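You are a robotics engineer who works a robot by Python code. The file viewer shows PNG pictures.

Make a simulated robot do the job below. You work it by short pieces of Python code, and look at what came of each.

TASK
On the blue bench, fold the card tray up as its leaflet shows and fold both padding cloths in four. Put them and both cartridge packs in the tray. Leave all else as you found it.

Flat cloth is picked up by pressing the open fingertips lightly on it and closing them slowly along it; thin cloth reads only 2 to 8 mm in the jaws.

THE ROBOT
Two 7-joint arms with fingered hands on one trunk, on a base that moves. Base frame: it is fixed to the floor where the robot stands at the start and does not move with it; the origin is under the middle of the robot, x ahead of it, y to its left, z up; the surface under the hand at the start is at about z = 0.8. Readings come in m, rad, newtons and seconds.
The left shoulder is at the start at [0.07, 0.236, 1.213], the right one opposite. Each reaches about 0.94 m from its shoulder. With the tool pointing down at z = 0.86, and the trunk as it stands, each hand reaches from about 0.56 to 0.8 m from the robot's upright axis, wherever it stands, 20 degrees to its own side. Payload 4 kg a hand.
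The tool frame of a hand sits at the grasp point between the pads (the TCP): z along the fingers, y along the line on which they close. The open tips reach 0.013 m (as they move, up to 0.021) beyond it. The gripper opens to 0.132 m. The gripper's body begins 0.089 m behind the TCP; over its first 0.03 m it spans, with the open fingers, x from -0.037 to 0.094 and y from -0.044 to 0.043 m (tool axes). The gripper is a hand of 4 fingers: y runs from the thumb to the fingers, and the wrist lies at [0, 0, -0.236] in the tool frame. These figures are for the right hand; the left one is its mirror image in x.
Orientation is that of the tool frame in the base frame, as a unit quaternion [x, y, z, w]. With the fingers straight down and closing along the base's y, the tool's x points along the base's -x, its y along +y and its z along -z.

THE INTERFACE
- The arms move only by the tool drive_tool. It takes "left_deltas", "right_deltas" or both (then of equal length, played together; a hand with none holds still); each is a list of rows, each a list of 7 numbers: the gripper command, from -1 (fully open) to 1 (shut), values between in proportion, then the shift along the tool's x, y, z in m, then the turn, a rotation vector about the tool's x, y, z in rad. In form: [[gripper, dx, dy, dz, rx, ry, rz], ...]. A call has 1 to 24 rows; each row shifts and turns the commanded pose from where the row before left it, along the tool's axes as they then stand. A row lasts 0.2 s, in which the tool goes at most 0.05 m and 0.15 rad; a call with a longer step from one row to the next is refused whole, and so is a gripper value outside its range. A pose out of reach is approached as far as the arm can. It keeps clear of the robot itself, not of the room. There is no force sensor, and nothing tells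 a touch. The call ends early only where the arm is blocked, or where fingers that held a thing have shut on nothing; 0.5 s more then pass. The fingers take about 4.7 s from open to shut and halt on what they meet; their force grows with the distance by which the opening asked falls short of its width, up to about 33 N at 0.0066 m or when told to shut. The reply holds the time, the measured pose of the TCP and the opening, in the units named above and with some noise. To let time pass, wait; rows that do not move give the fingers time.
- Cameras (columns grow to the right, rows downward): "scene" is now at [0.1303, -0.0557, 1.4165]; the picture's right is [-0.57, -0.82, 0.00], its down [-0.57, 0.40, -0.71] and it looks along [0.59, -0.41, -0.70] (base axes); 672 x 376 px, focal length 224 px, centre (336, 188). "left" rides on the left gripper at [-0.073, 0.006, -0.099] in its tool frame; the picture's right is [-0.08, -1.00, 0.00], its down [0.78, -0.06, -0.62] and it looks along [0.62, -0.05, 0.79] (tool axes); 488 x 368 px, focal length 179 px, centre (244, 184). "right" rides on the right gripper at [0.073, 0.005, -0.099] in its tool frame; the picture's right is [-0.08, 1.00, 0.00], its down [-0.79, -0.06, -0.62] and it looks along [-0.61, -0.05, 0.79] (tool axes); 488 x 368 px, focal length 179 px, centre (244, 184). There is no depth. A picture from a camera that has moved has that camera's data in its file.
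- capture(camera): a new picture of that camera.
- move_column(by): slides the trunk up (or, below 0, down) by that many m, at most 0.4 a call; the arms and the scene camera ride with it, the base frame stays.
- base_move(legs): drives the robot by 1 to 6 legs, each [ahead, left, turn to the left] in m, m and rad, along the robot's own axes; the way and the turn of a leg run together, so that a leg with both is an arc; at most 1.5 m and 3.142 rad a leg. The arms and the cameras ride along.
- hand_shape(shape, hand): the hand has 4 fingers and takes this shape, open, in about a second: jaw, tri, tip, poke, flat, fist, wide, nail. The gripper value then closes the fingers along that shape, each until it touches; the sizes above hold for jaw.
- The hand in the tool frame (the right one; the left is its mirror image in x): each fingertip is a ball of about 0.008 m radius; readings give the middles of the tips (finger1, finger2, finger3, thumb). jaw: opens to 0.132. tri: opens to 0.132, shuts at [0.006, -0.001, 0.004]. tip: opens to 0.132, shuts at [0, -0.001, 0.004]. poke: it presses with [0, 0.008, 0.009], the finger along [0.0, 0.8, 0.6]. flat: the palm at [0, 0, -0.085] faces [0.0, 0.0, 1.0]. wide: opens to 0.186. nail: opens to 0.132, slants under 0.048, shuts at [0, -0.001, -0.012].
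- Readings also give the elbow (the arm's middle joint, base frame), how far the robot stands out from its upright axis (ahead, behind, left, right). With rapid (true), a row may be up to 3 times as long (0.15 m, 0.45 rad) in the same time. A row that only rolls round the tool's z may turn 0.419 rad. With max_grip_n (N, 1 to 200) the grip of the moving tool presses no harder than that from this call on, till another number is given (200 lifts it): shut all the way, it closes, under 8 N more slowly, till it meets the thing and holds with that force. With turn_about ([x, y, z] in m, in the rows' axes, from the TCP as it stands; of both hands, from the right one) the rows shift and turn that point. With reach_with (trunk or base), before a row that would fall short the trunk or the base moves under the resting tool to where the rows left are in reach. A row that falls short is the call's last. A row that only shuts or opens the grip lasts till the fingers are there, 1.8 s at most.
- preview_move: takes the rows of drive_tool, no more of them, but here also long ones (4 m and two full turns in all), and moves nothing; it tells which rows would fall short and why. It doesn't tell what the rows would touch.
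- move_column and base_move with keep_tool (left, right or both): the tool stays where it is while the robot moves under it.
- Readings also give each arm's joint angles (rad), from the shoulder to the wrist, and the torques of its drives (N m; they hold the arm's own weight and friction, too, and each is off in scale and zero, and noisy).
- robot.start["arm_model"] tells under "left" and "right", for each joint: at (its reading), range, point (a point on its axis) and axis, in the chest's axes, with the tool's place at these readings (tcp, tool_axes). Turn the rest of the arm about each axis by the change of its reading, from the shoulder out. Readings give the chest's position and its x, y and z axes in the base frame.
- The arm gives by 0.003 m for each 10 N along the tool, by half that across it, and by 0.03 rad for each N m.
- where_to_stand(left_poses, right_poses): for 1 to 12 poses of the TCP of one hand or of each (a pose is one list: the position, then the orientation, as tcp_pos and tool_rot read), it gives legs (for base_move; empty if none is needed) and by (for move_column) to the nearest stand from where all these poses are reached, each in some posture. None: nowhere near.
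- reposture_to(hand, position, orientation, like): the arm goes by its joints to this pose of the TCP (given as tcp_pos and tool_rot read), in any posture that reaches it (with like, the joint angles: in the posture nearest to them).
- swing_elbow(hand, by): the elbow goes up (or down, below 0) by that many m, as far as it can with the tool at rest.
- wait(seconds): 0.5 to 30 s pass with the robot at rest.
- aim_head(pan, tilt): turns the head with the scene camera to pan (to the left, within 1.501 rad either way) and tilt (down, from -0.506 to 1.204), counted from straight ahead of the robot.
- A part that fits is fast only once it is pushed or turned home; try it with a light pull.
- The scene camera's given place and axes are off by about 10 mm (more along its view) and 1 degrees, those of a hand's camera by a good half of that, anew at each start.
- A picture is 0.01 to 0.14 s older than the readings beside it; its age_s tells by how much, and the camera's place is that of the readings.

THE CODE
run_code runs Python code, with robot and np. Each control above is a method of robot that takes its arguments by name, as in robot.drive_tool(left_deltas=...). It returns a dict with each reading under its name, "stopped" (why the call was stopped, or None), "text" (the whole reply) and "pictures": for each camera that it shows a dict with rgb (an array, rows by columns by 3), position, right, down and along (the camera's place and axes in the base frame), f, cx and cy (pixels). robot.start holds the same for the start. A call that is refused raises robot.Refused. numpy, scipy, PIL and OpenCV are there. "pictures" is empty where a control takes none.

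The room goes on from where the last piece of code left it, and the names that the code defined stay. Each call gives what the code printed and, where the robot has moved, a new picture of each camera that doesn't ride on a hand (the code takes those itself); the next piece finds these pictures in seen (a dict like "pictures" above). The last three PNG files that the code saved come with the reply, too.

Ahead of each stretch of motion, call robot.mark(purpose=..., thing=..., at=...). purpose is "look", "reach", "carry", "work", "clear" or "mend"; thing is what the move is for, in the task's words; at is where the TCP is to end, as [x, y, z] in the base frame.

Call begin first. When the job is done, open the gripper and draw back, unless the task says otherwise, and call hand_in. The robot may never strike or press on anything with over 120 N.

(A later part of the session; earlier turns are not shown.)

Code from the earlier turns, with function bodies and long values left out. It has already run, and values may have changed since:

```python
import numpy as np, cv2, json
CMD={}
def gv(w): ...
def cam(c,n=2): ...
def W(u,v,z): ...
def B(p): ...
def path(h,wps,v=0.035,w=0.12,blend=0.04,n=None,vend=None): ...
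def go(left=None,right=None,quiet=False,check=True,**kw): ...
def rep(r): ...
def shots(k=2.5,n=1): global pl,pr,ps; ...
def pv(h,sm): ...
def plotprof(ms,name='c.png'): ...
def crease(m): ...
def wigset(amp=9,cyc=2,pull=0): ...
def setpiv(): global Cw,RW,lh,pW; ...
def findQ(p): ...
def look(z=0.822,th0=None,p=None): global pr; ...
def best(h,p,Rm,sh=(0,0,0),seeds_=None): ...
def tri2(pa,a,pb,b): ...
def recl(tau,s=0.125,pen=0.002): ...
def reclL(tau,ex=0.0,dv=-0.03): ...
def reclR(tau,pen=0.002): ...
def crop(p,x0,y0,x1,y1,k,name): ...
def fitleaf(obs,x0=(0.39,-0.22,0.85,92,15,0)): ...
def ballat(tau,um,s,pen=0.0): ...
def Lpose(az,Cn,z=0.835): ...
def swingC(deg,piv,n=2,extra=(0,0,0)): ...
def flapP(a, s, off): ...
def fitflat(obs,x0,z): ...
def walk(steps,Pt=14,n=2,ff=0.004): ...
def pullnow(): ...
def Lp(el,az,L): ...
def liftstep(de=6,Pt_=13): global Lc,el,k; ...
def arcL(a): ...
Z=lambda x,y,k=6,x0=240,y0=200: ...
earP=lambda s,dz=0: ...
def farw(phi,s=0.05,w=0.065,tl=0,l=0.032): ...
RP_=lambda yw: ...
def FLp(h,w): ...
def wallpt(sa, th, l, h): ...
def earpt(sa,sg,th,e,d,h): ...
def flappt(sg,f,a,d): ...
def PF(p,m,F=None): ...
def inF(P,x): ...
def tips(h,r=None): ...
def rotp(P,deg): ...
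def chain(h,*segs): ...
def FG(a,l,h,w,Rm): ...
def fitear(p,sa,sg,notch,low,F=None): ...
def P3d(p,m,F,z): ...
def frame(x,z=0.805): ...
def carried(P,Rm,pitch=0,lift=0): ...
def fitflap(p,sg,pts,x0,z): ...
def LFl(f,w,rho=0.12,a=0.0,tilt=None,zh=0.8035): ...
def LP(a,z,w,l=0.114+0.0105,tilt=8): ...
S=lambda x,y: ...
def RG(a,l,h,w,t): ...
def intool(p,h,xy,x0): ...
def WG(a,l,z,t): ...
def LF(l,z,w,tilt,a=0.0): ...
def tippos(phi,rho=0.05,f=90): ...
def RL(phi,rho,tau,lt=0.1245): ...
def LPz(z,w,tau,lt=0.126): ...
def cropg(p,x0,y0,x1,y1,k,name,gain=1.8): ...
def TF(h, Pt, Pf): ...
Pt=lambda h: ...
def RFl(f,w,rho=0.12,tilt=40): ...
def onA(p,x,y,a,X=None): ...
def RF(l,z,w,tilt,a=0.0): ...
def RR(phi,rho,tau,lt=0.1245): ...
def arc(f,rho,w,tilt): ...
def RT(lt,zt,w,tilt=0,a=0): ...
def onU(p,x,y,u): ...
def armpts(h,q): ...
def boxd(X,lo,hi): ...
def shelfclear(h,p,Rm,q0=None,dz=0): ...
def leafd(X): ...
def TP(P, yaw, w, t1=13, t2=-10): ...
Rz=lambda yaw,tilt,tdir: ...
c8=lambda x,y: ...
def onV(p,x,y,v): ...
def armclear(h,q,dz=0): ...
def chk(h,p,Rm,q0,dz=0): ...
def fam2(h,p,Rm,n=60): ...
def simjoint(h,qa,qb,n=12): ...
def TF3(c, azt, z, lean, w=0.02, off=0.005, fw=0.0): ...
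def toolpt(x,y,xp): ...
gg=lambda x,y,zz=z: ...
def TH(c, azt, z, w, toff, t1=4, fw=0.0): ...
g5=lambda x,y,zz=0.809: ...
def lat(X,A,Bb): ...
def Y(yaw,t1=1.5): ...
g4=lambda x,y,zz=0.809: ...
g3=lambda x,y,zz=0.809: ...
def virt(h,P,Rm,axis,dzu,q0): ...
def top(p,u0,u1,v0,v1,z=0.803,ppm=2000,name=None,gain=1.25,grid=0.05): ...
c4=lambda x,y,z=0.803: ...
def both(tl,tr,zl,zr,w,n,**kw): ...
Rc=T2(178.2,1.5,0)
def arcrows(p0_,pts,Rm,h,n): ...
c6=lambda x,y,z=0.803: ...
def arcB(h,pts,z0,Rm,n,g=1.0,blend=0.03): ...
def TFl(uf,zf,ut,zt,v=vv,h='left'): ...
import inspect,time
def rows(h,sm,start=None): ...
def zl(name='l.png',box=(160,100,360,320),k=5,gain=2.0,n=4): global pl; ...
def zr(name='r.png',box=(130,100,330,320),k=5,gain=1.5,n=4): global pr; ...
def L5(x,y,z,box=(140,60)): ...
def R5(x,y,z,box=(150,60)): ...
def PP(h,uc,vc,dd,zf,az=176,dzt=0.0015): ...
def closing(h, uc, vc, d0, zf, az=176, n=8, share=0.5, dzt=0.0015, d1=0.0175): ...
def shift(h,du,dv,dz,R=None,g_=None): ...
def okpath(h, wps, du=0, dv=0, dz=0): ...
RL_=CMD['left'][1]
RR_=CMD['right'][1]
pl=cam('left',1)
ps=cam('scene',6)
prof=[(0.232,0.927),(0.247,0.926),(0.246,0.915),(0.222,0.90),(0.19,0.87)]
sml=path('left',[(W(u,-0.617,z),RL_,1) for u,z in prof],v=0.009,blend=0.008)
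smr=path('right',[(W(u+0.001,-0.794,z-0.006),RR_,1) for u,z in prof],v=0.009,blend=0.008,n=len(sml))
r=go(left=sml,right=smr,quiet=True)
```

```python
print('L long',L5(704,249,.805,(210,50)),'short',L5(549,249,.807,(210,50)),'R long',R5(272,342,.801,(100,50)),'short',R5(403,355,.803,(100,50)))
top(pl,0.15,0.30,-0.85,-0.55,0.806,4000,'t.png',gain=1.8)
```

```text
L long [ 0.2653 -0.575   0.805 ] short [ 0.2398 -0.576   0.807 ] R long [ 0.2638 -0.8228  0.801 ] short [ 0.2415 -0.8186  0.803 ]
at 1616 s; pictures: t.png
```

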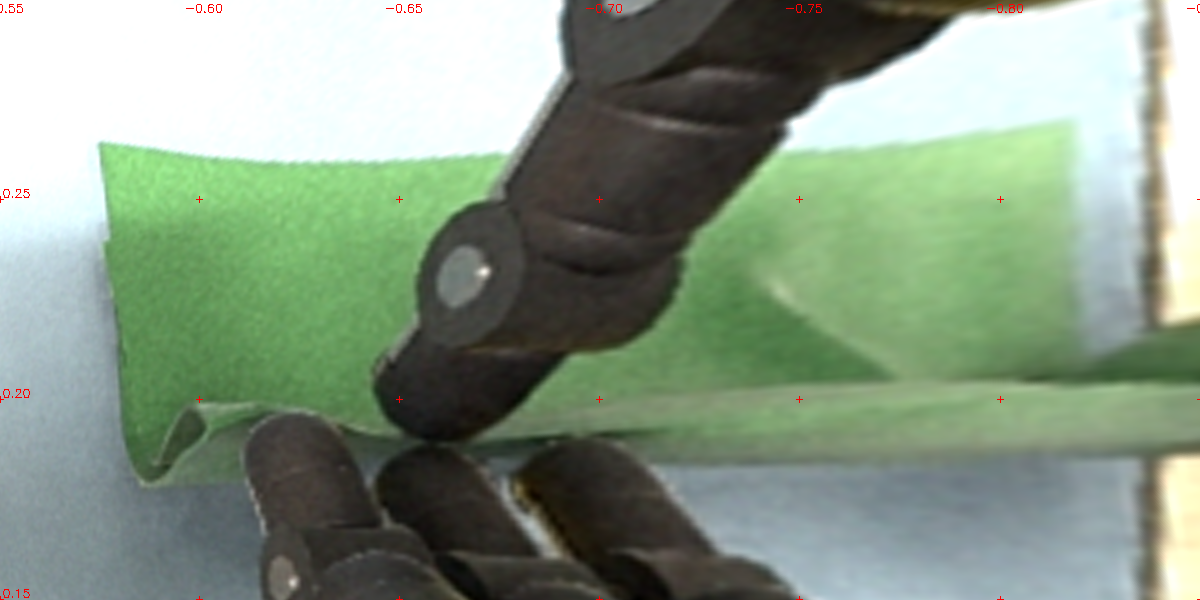

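```python
robot.mark(purpose='mend',thing='green padding cloth',at=list(W(0.218,-0.617,0.87)))
prof=[(0.228,0.902),(0.25,0.926),(0.273,0.928)]
sml=path('left',[(W(u,-0.617,z),RL_,1) for u,z in prof],v=0.011,blend=0.01)
smr=path('right',[(W(u-0.002*(u>0.26),-0.7945,z-0.006),RR_,1) for u,z in prof],v=0.011,blend=0.01,n=len(sml))
r=go(left=sml,right=smr,quiet=True);rep(r)
time.sleep(0.7)
zl(box=(200,60,320,170),k=8,gain=1.7);zr(box=(170,60,290,170),k=8,gain=1.5)
```

```text
l at [ 0.273  -0.618   0.9276] err [ 0.  -1.  -0.4] F [ 1.1 -0.8 -0.2] tip 23.4 | r at [ 0.2721 -0.7944  0.9216] err [ 1.1  0.1 -0.4] F [0.6 0.4 1.4] tip 23.7 |  None
at 1620 s; pictures: scene, l.png, r.png
```

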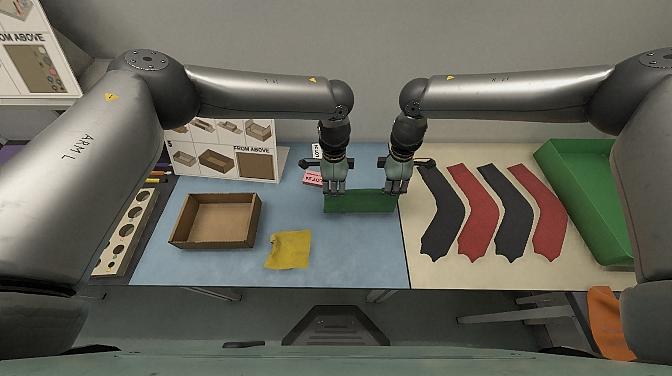

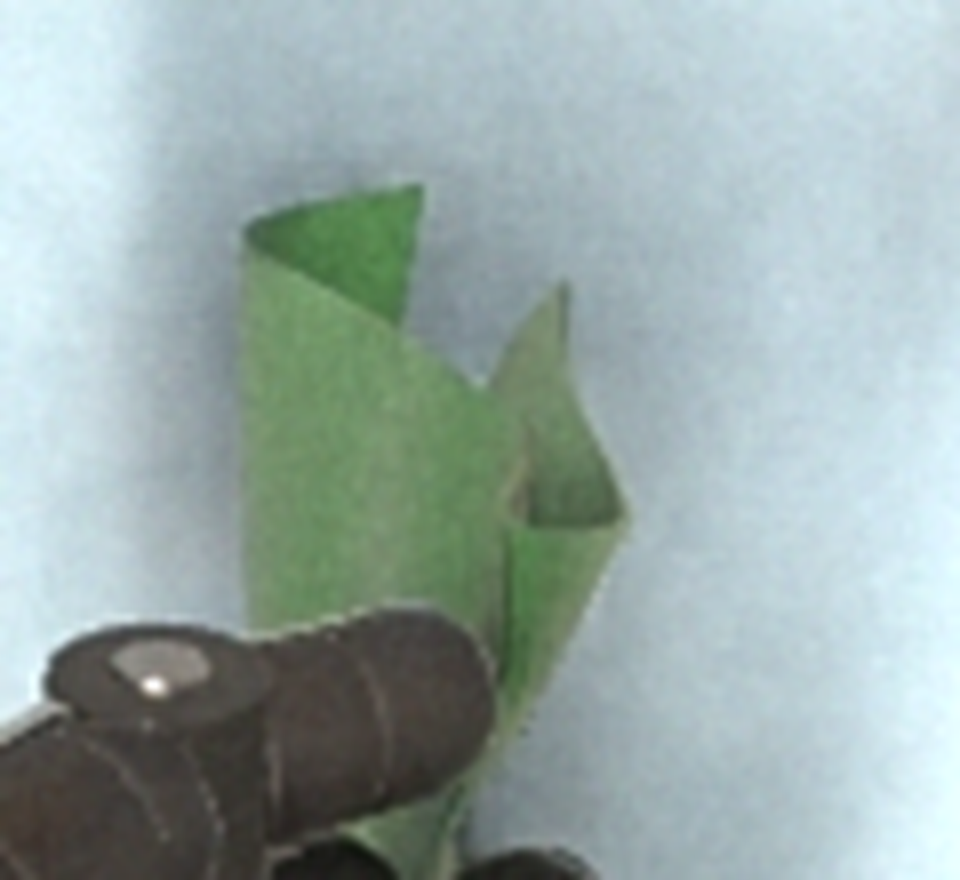

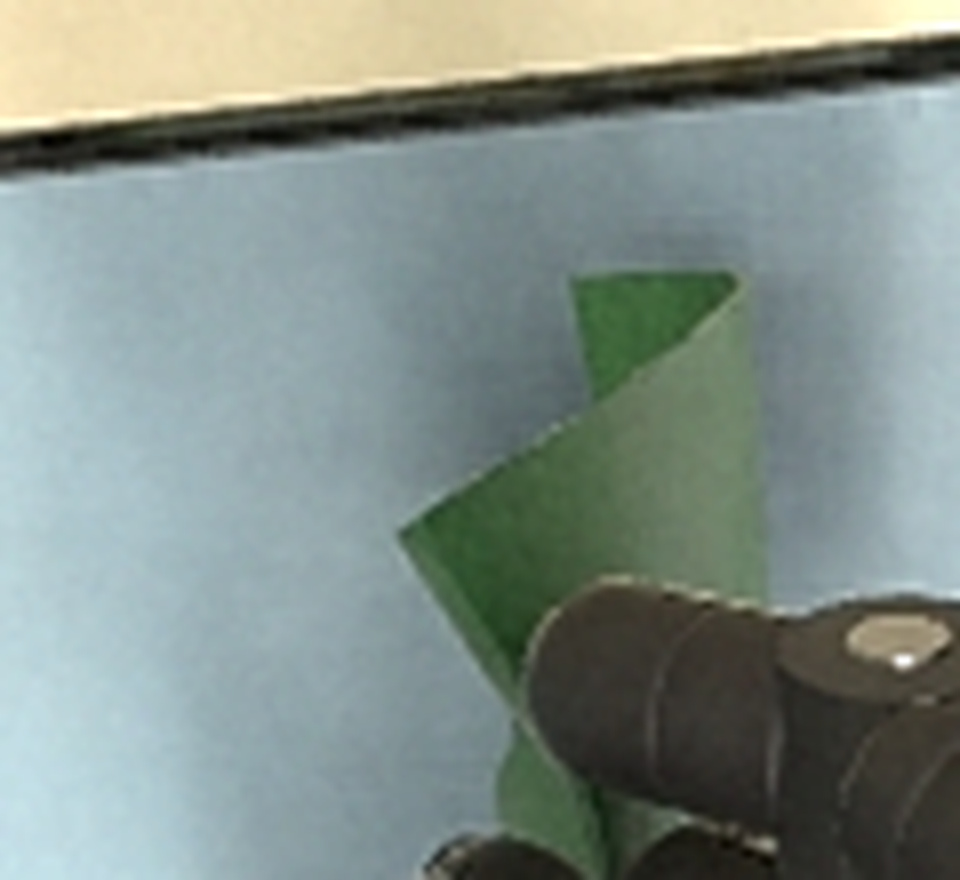

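```python
prof=[(0.268,0.921),(0.258,0.912),(0.243,0.902),(0.212,0.871)]
sml=path('left',[(W(u,-0.617,z),RL_,1) for u,z in prof],v=0.009,blend=0.008)
smr=path('right',[(W(u,-0.7945,z-0.006),RR_,1) for u,z in prof],v=0.009,blend=0.008,n=len(sml))
r=go(left=sml,right=smr,quiet=True);rep(r)
time.sleep(0.7)
zl(box=(190,50,370,250),gain=1.7);zr(box=(120,50,300,250),gain=1.4)
```

```text
l at [ 0.2108 -0.618   0.8711] err [-1.2 -1.   0.1] F [ 2.4 -0.6  0.5] tip 23.4 | r at [ 0.2125 -0.7937  0.8643] err [ 0.5  0.8 -0.7] F [ 1.  -0.1  4.7] tip 23.7 |  None
at 1623 s; pictures: scene, l.png, r.png
```

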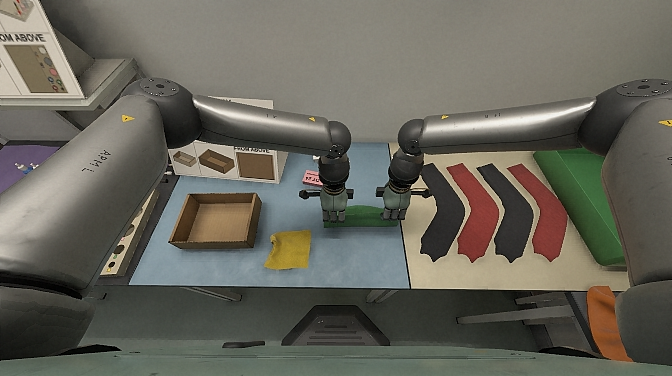

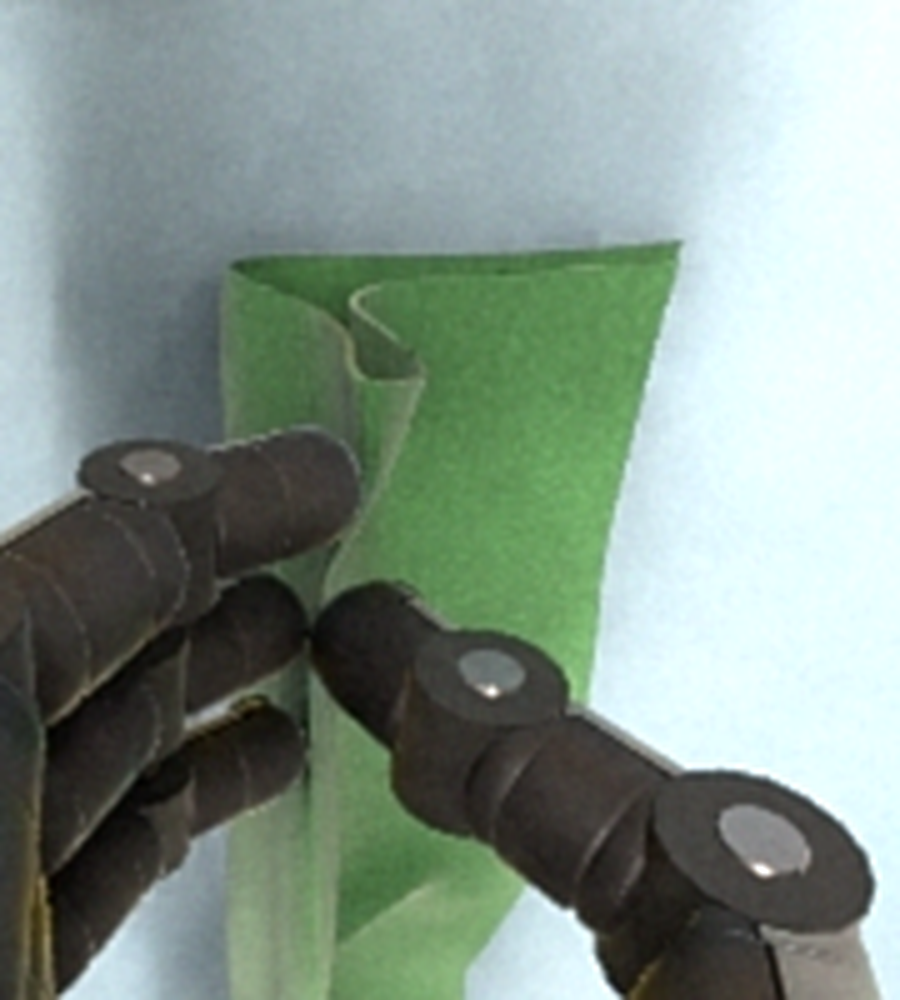

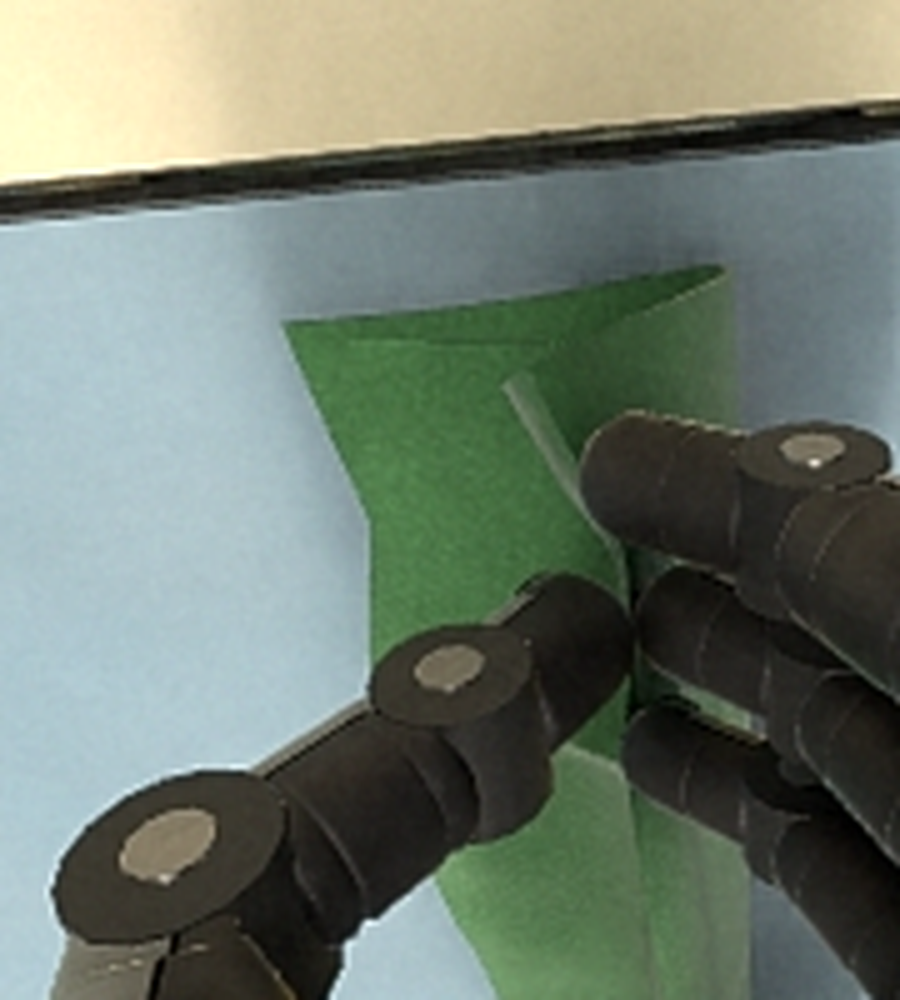

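```python
robot.mark(purpose='work',thing='green padding cloth',at=list(W(0.165,-0.617,0.83)))
prof=[(0.183,0.845),(0.166,0.831)]
sml=path('left',[(W(u,-0.617,z),RL_,1) for u,z in prof],v=0.011,blend=0.008)
smr=path('right',[(W(u,-0.7945,z-0.005),RR_,1) for u,z in prof],v=0.011,blend=0.008,n=len(sml))
r=go(left=sml,right=smr,quiet=True);rep(r)
robot.mark(purpose='clear',thing='green padding cloth',at=list(W(0.14,-0.617,0.87)))
prof=[(0.150,0.831,0.025),(0.135,0.833,0.034),(0.135,0.868,0.042)]
sml=path('left',[(W(u,-0.617,z),RL_,gv(w_)) for u,z,w_ in prof],v=0.012,blend=0.008)
smr=path('right',[(W(u,-0.7945,z-0.005),RR_,gv(w_)) for u,z,w_ in prof],v=0.012,blend=0.008,n=len(sml))
r=go(left=sml,right=smr,quiet=True,max_grip_n=12);rep(r)
time.sleep(1.0)
zl(box=(190,60,420,290),gain=1.6);zr(box=(70,60,300,290),gain=1.4)
ps=cam('scene',6);crop(ps,290,180,430,280,7,'s.png')
```

```text
l at [ 0.1654 -0.6181  0.8308] err [-0.6 -1.1 -0.2] F [ 2.9 -0.4  0.7] tip 23.4 | r at [ 0.1662 -0.7937  0.8257] err [ 0.2  0.8 -0.3] F [2.1 0.  4.8] tip 23.7 |  None
l at [ 0.1351 -0.6183  0.8671] err [ 0.1 -1.3 -0.9] F [3.4 1.1 1.4] tip 1.0 | r at [ 0.1354 -0.7943  0.8626] err [ 0.4  0.2 -0.4] F [ 2.8 -1.8  6.2] tip 2.6 |  None
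at 1628 s; pictures: scene, l.png, r.png, s.png
```

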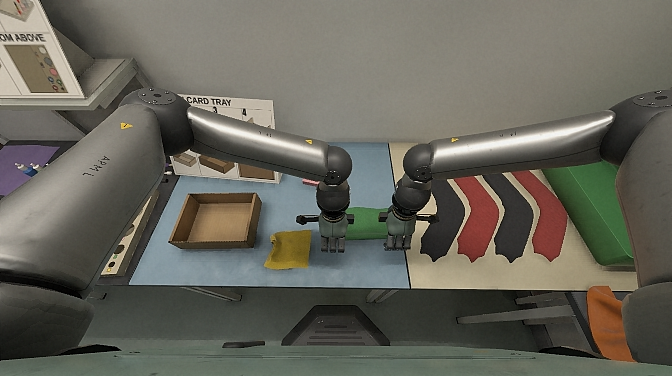

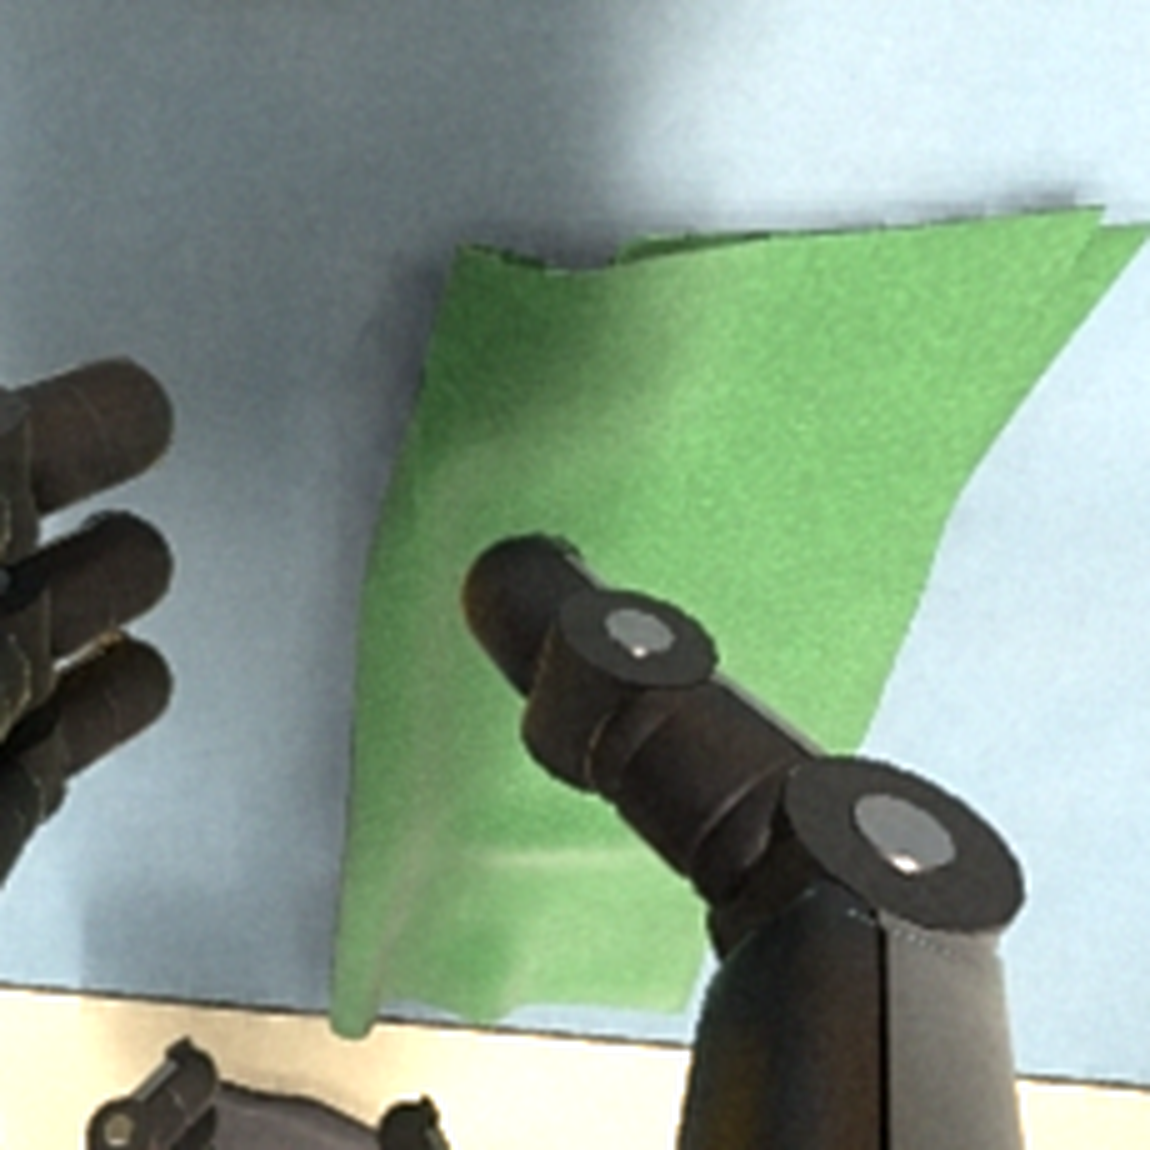

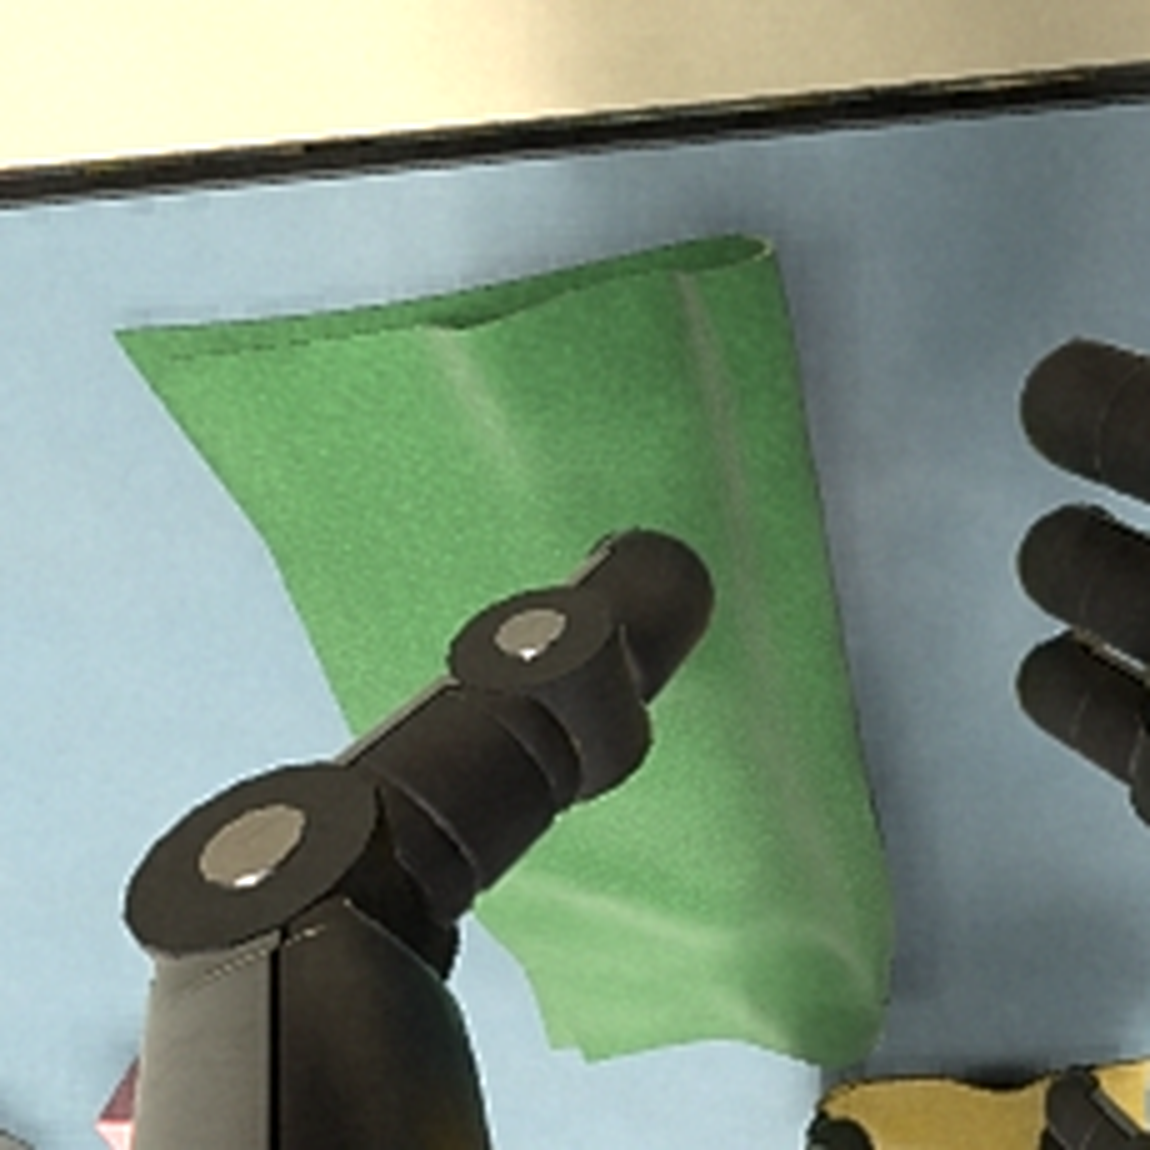

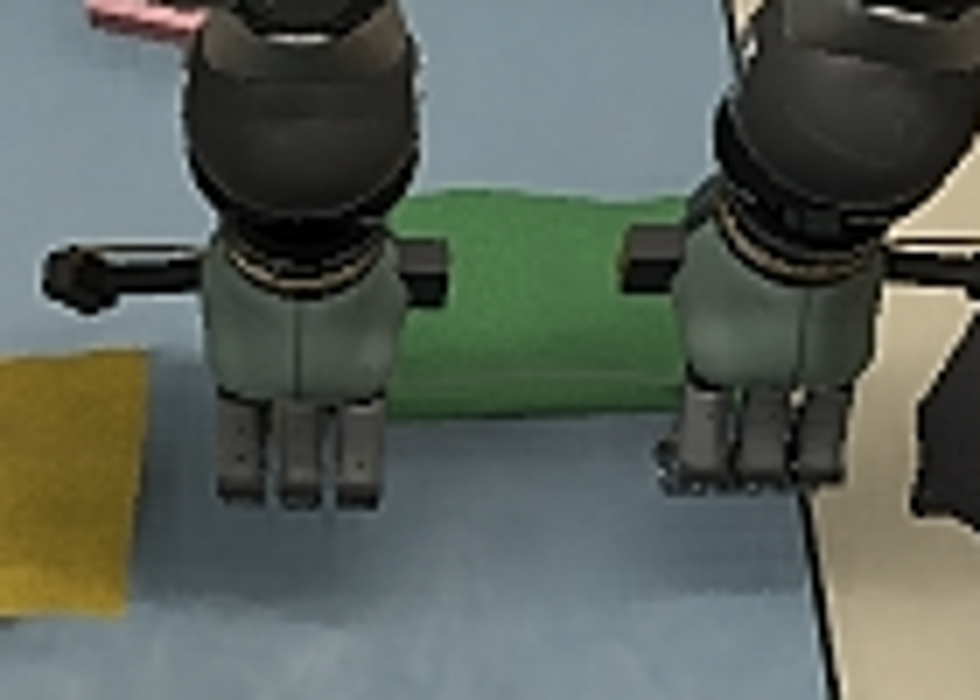

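```python
print('L',L5(458,243,.82,(190,60)),L5(1102,207,.807,(190,60)),'R',R5(115,330,.801,(70,60)),R5(772,250,.806,(70,60)))
robot.mark(purpose='reach',thing='green padding cloth',at=list(W(0.208,-0.698,0.817)))
cG=(0.208,-0.697)
sml=path('left',[PP('left',0.16,-0.65,0.06,0.868,222),PP('left',*cG,0.062,0.85,270),PP('left',*cG,0.062,0.834,270)],v=0.02,w=0.14,blend=0.02)
smr=path('right',[(W(0.2,-0.90,0.89),Rc,gv(0.045))],v=0.025,n=7)
print(pv('left',sml),pv('right',smr),len(sml))
r=go(left=sml,right=smr,quiet=True);rl0=r00=r;rep(r)
shots(n=4)
top(pl,0.10,0.31,-0.85,-0.53,0.807,3500,'t.png',gain=1.7)
```

```text
L [ 0.1535 -0.5805  0.82  ] [ 0.2545 -0.5725  0.807 ] R [ 0.2623 -0.824   0.801 ] [ 0.146  -0.8248  0.806 ]
every row is in reach every row is in reach 15
l at [ 0.2078 -0.699   0.8375] err [-0.2 -1.5 -0.3] F [0. 0. 0.] tip 0.0 | r at [ 0.201  -0.9     0.8893] err [ 1.  -0.  -0.7] F [0. 0. 0.] tip 0.0 |  None
at 1632 s; pictures: scene, r.png, l.png, t.png
```

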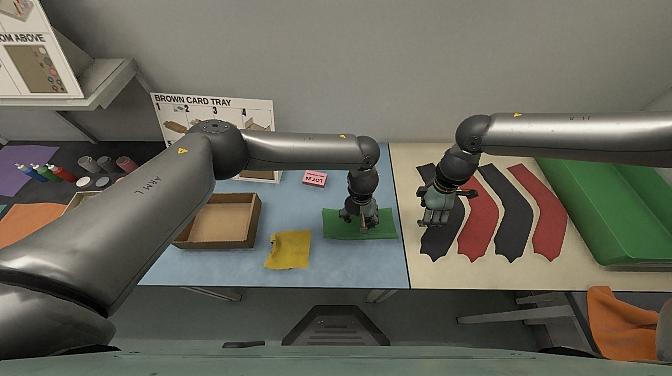

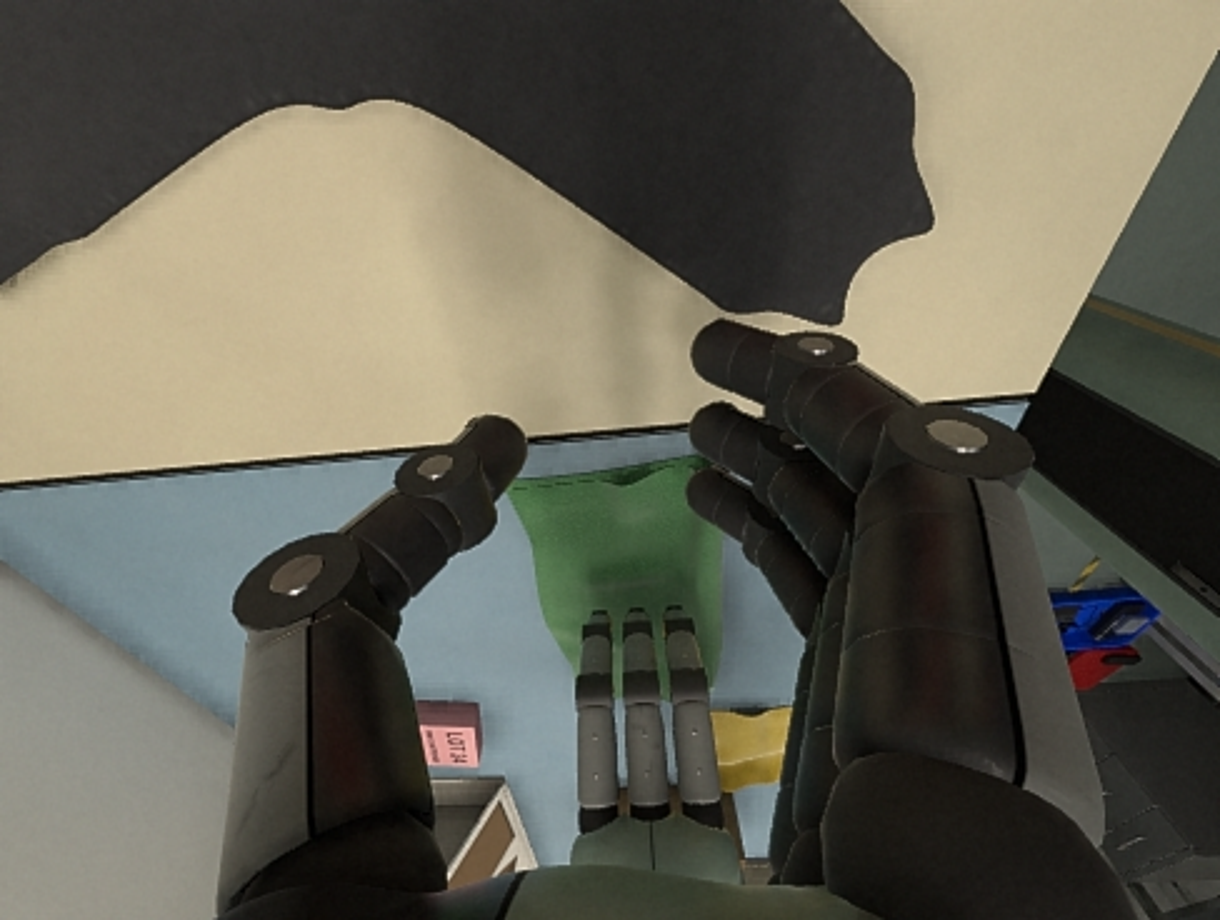

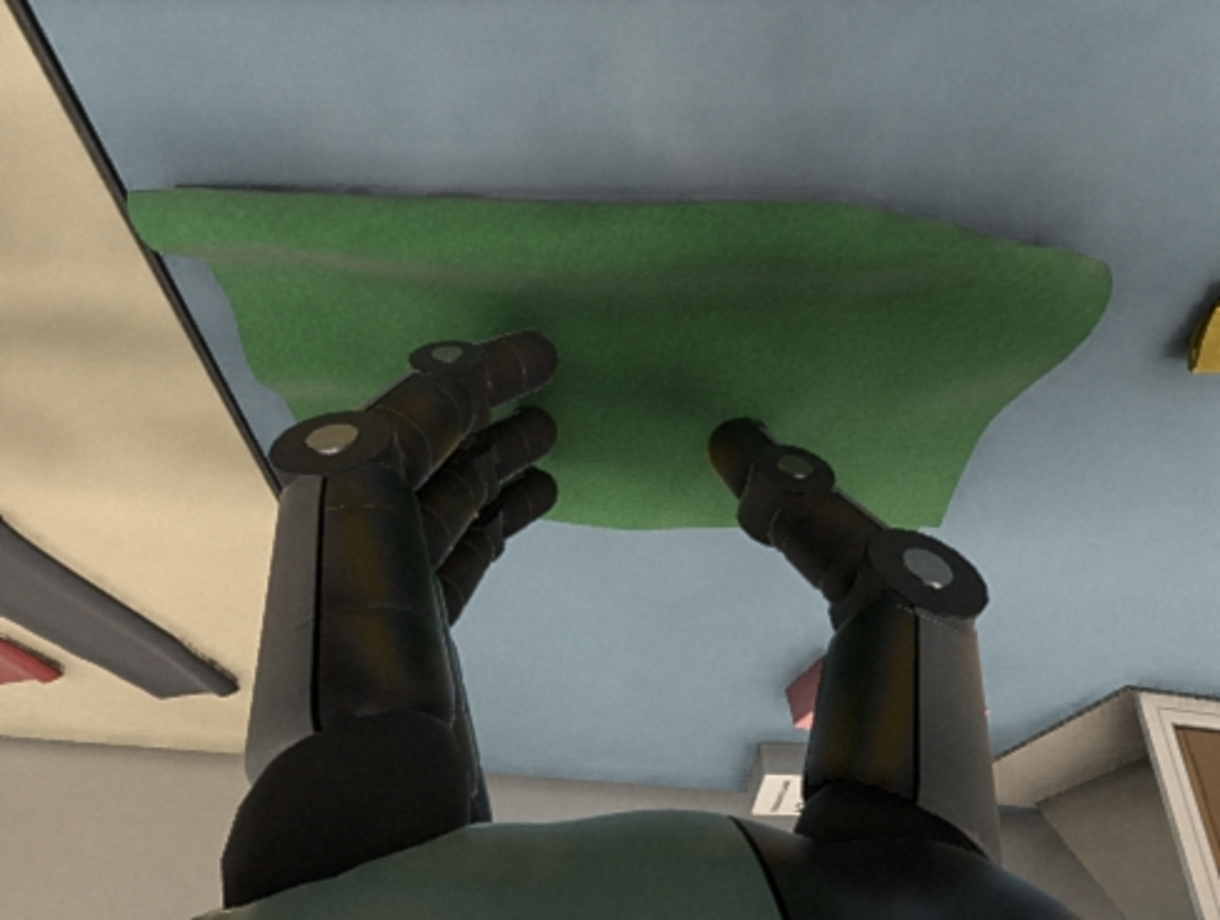

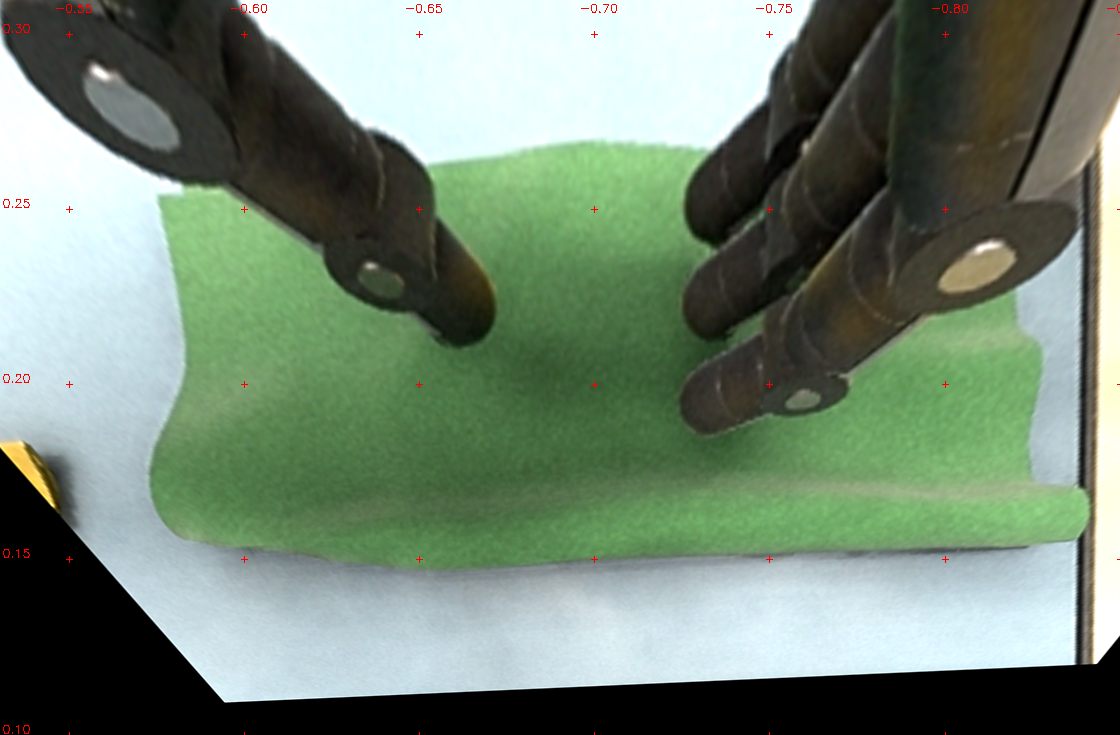

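```python
cG=(0.208,-0.7045)
r=go(left=[PP('left',*cG,0.062,z,270) for z in (0.826,0.819,0.814,0.8117,0.8117)],quiet=True);F=rep(r)
print(np.round((np.array(r['left_fingertips'])-np.array(rl0['left_fingertips']))*1000,1),[np.round(B(t),4) for t in tips('left')])
top(cam('left',2),0.10,0.31,-0.85,-0.53,0.807,3000,'t0.png',gain=1.7)
if F['left'][2]>3:
    robot.mark(purpose='work',thing='green padding cloth',at=list(W(*cG,0.816)))
    sml=closing('left',*cG,0.062,0.8113,az=270,n=11)
    r=go(left=sml+sml[-1:],quiet=True,max_grip_n=10);rep(r)
    time.sleep(0.7);print(r['left_gripper_width'],np.round(r['left_fingertips'],4))
    zl(box=(70,20,430,290),k=3,gain=1.7)
    top(pl,0.10,0.31,-0.85,-0.53,0.807,3000,'t.png',gain=1.7)
```

```text
l at [ 0.2081 -0.7071  0.8176] err [ 0.1 -2.   2.1] F [0.6 1.5 6.9] tip 1.1 | r at [ 0.2007 -0.8999  0.89  ] err [0.7 0.1 0. ] F [ 0.  -0.2  0.8] tip 0.0 |  None
[[ 0.   0.   0. ]
 [ 0.   0.   0. ]
 [ 0.   0.   0. ]
 [ 0.5 -0.9 -1.1]] [array([ 0.1846, -0.7374,  0.8129]), array([ 0.2075, -0.7369,  0.8125]), array([ 0.2306, -0.737 ,  0.8136]), array([ 0.2083, -0.6751,  0.8135])]
l at [ 0.2081 -0.7073  0.8161] err [ 0.1 -2.2  1. ] F [ 0.3 -0.2  3.4] tip 23.6 | r at [ 0.2008 -0.8997  0.89  ] err [0.8 0.3 0. ] F [-0.1 -0.2  0.5] tip 0.0 |  None
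0.0091 [[-0.0235  0.0085  0.0043]
 [-0.0001  0.0116  0.0042]
 [ 0.0231  0.0088  0.0045]
 [-0.0001 -0.0076  0.0014]]
at 1636 s; pictures: scene, t0.png, l.png, t.png
```

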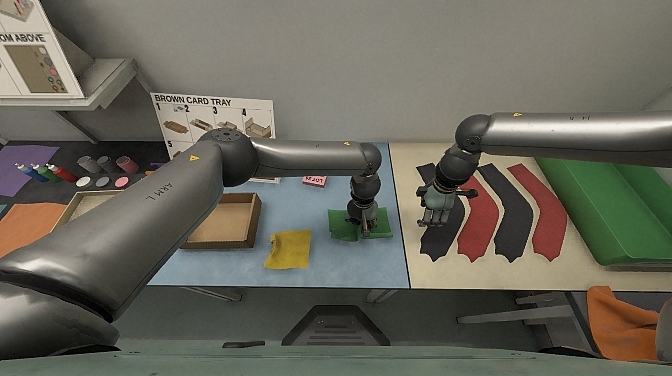

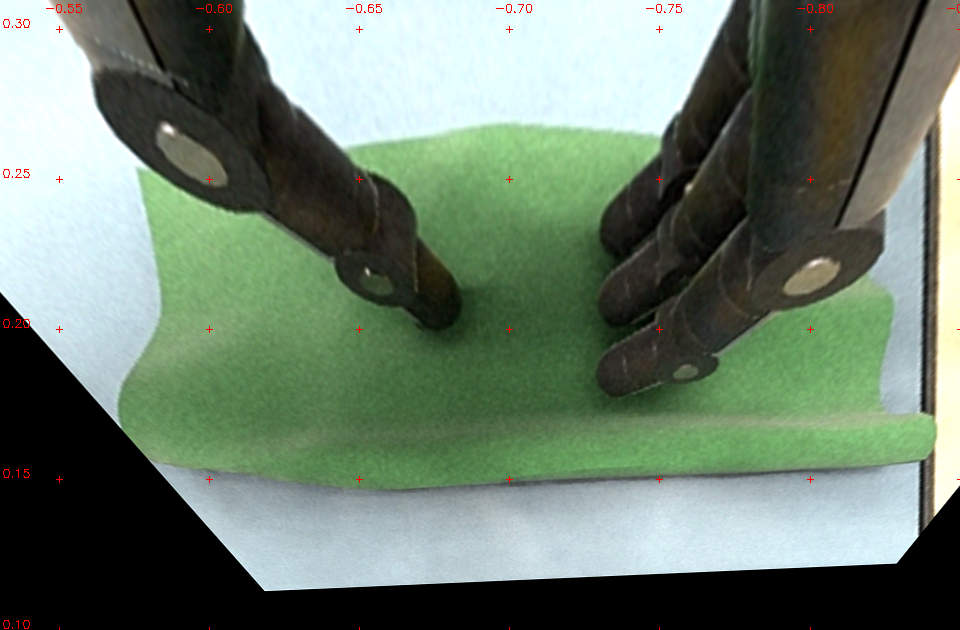

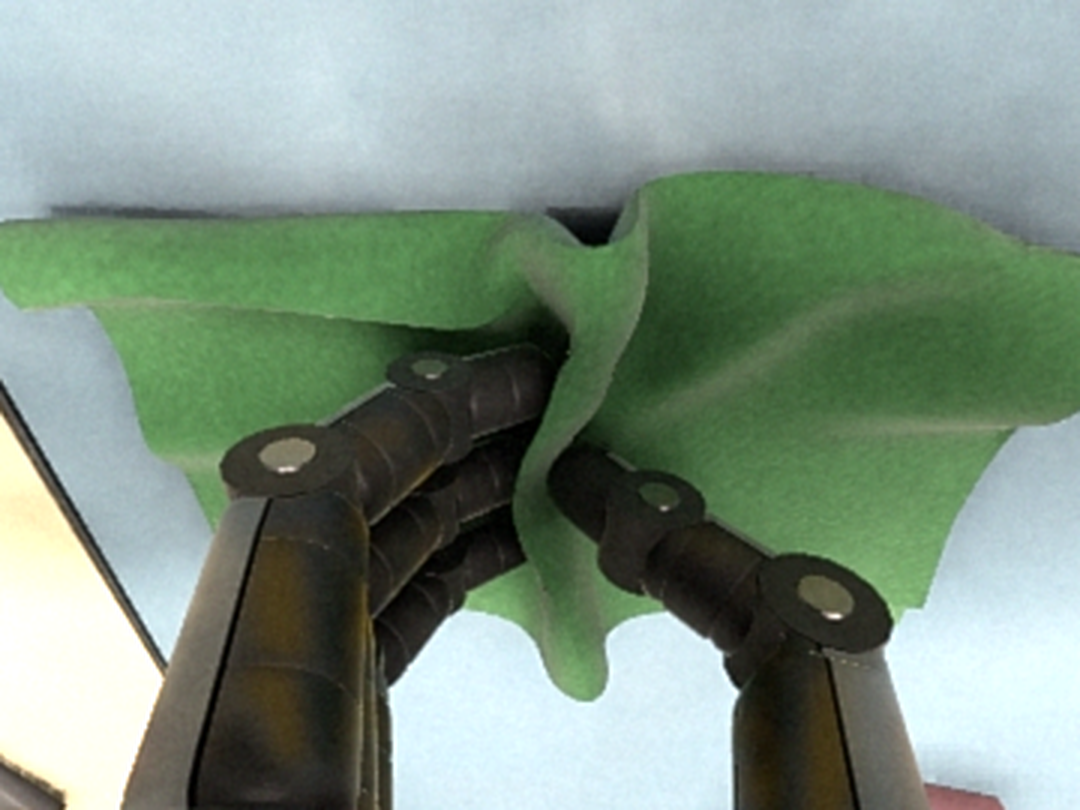

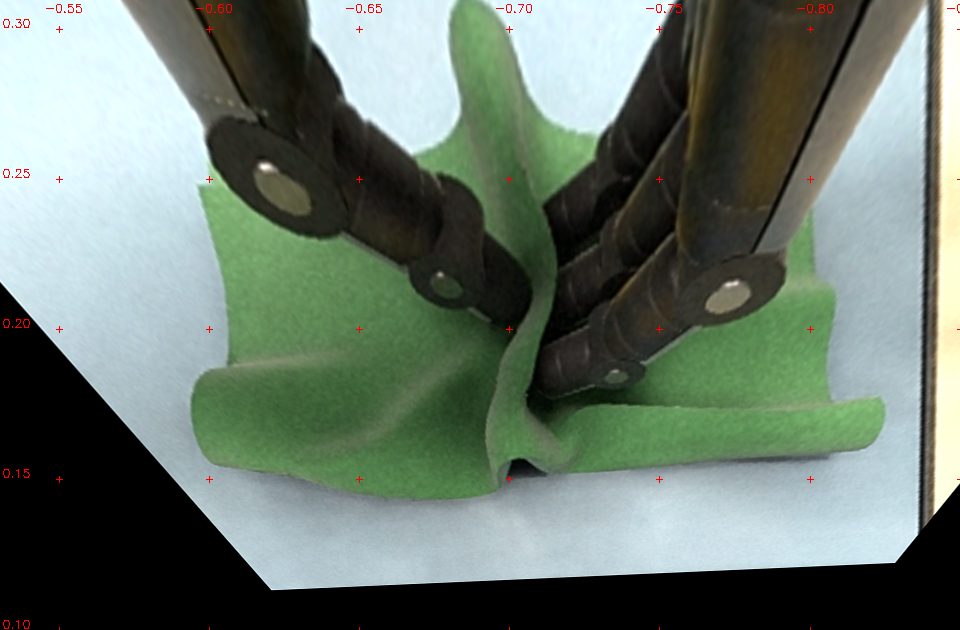

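```python
RL_=CMD['left'][1]
robot.mark(purpose='work',thing='green padding cloth',at=list(W(0.26,-0.72,0.935)))
sml=path('left',[(W(0.208,-0.7045,0.87),RL_,1),(W(0.22,-0.708,0.925),RL_,1),(W(0.26,-0.72,0.936),RL_,1)],v=0.016,blend=0.03)
r=go(left=sml,quiet=True);rep(r);print(r['left_gripper_width'])
time.sleep(1.5)
zl(box=(150,20,370,260),k=4,gain=1.7);zr(box=(130,170,330,368),k=5,gain=1.5)
ps=cam('scene',6);crop(ps,300,150,430,260,8,'s.png')
```

```text
l at [ 0.2601 -0.7223  0.9357] err [ 0.1 -2.3 -0.3] F [-1.6 -0.6 -0.4] tip 26.3 | r at [ 0.2007 -0.8995  0.89  ] err [0.7 0.5 0. ] F [-0.3  0.   0.9] tip 0.0 |  None
0.0018
at 1640 s; pictures: scene, l.png, r.png, s.png
```

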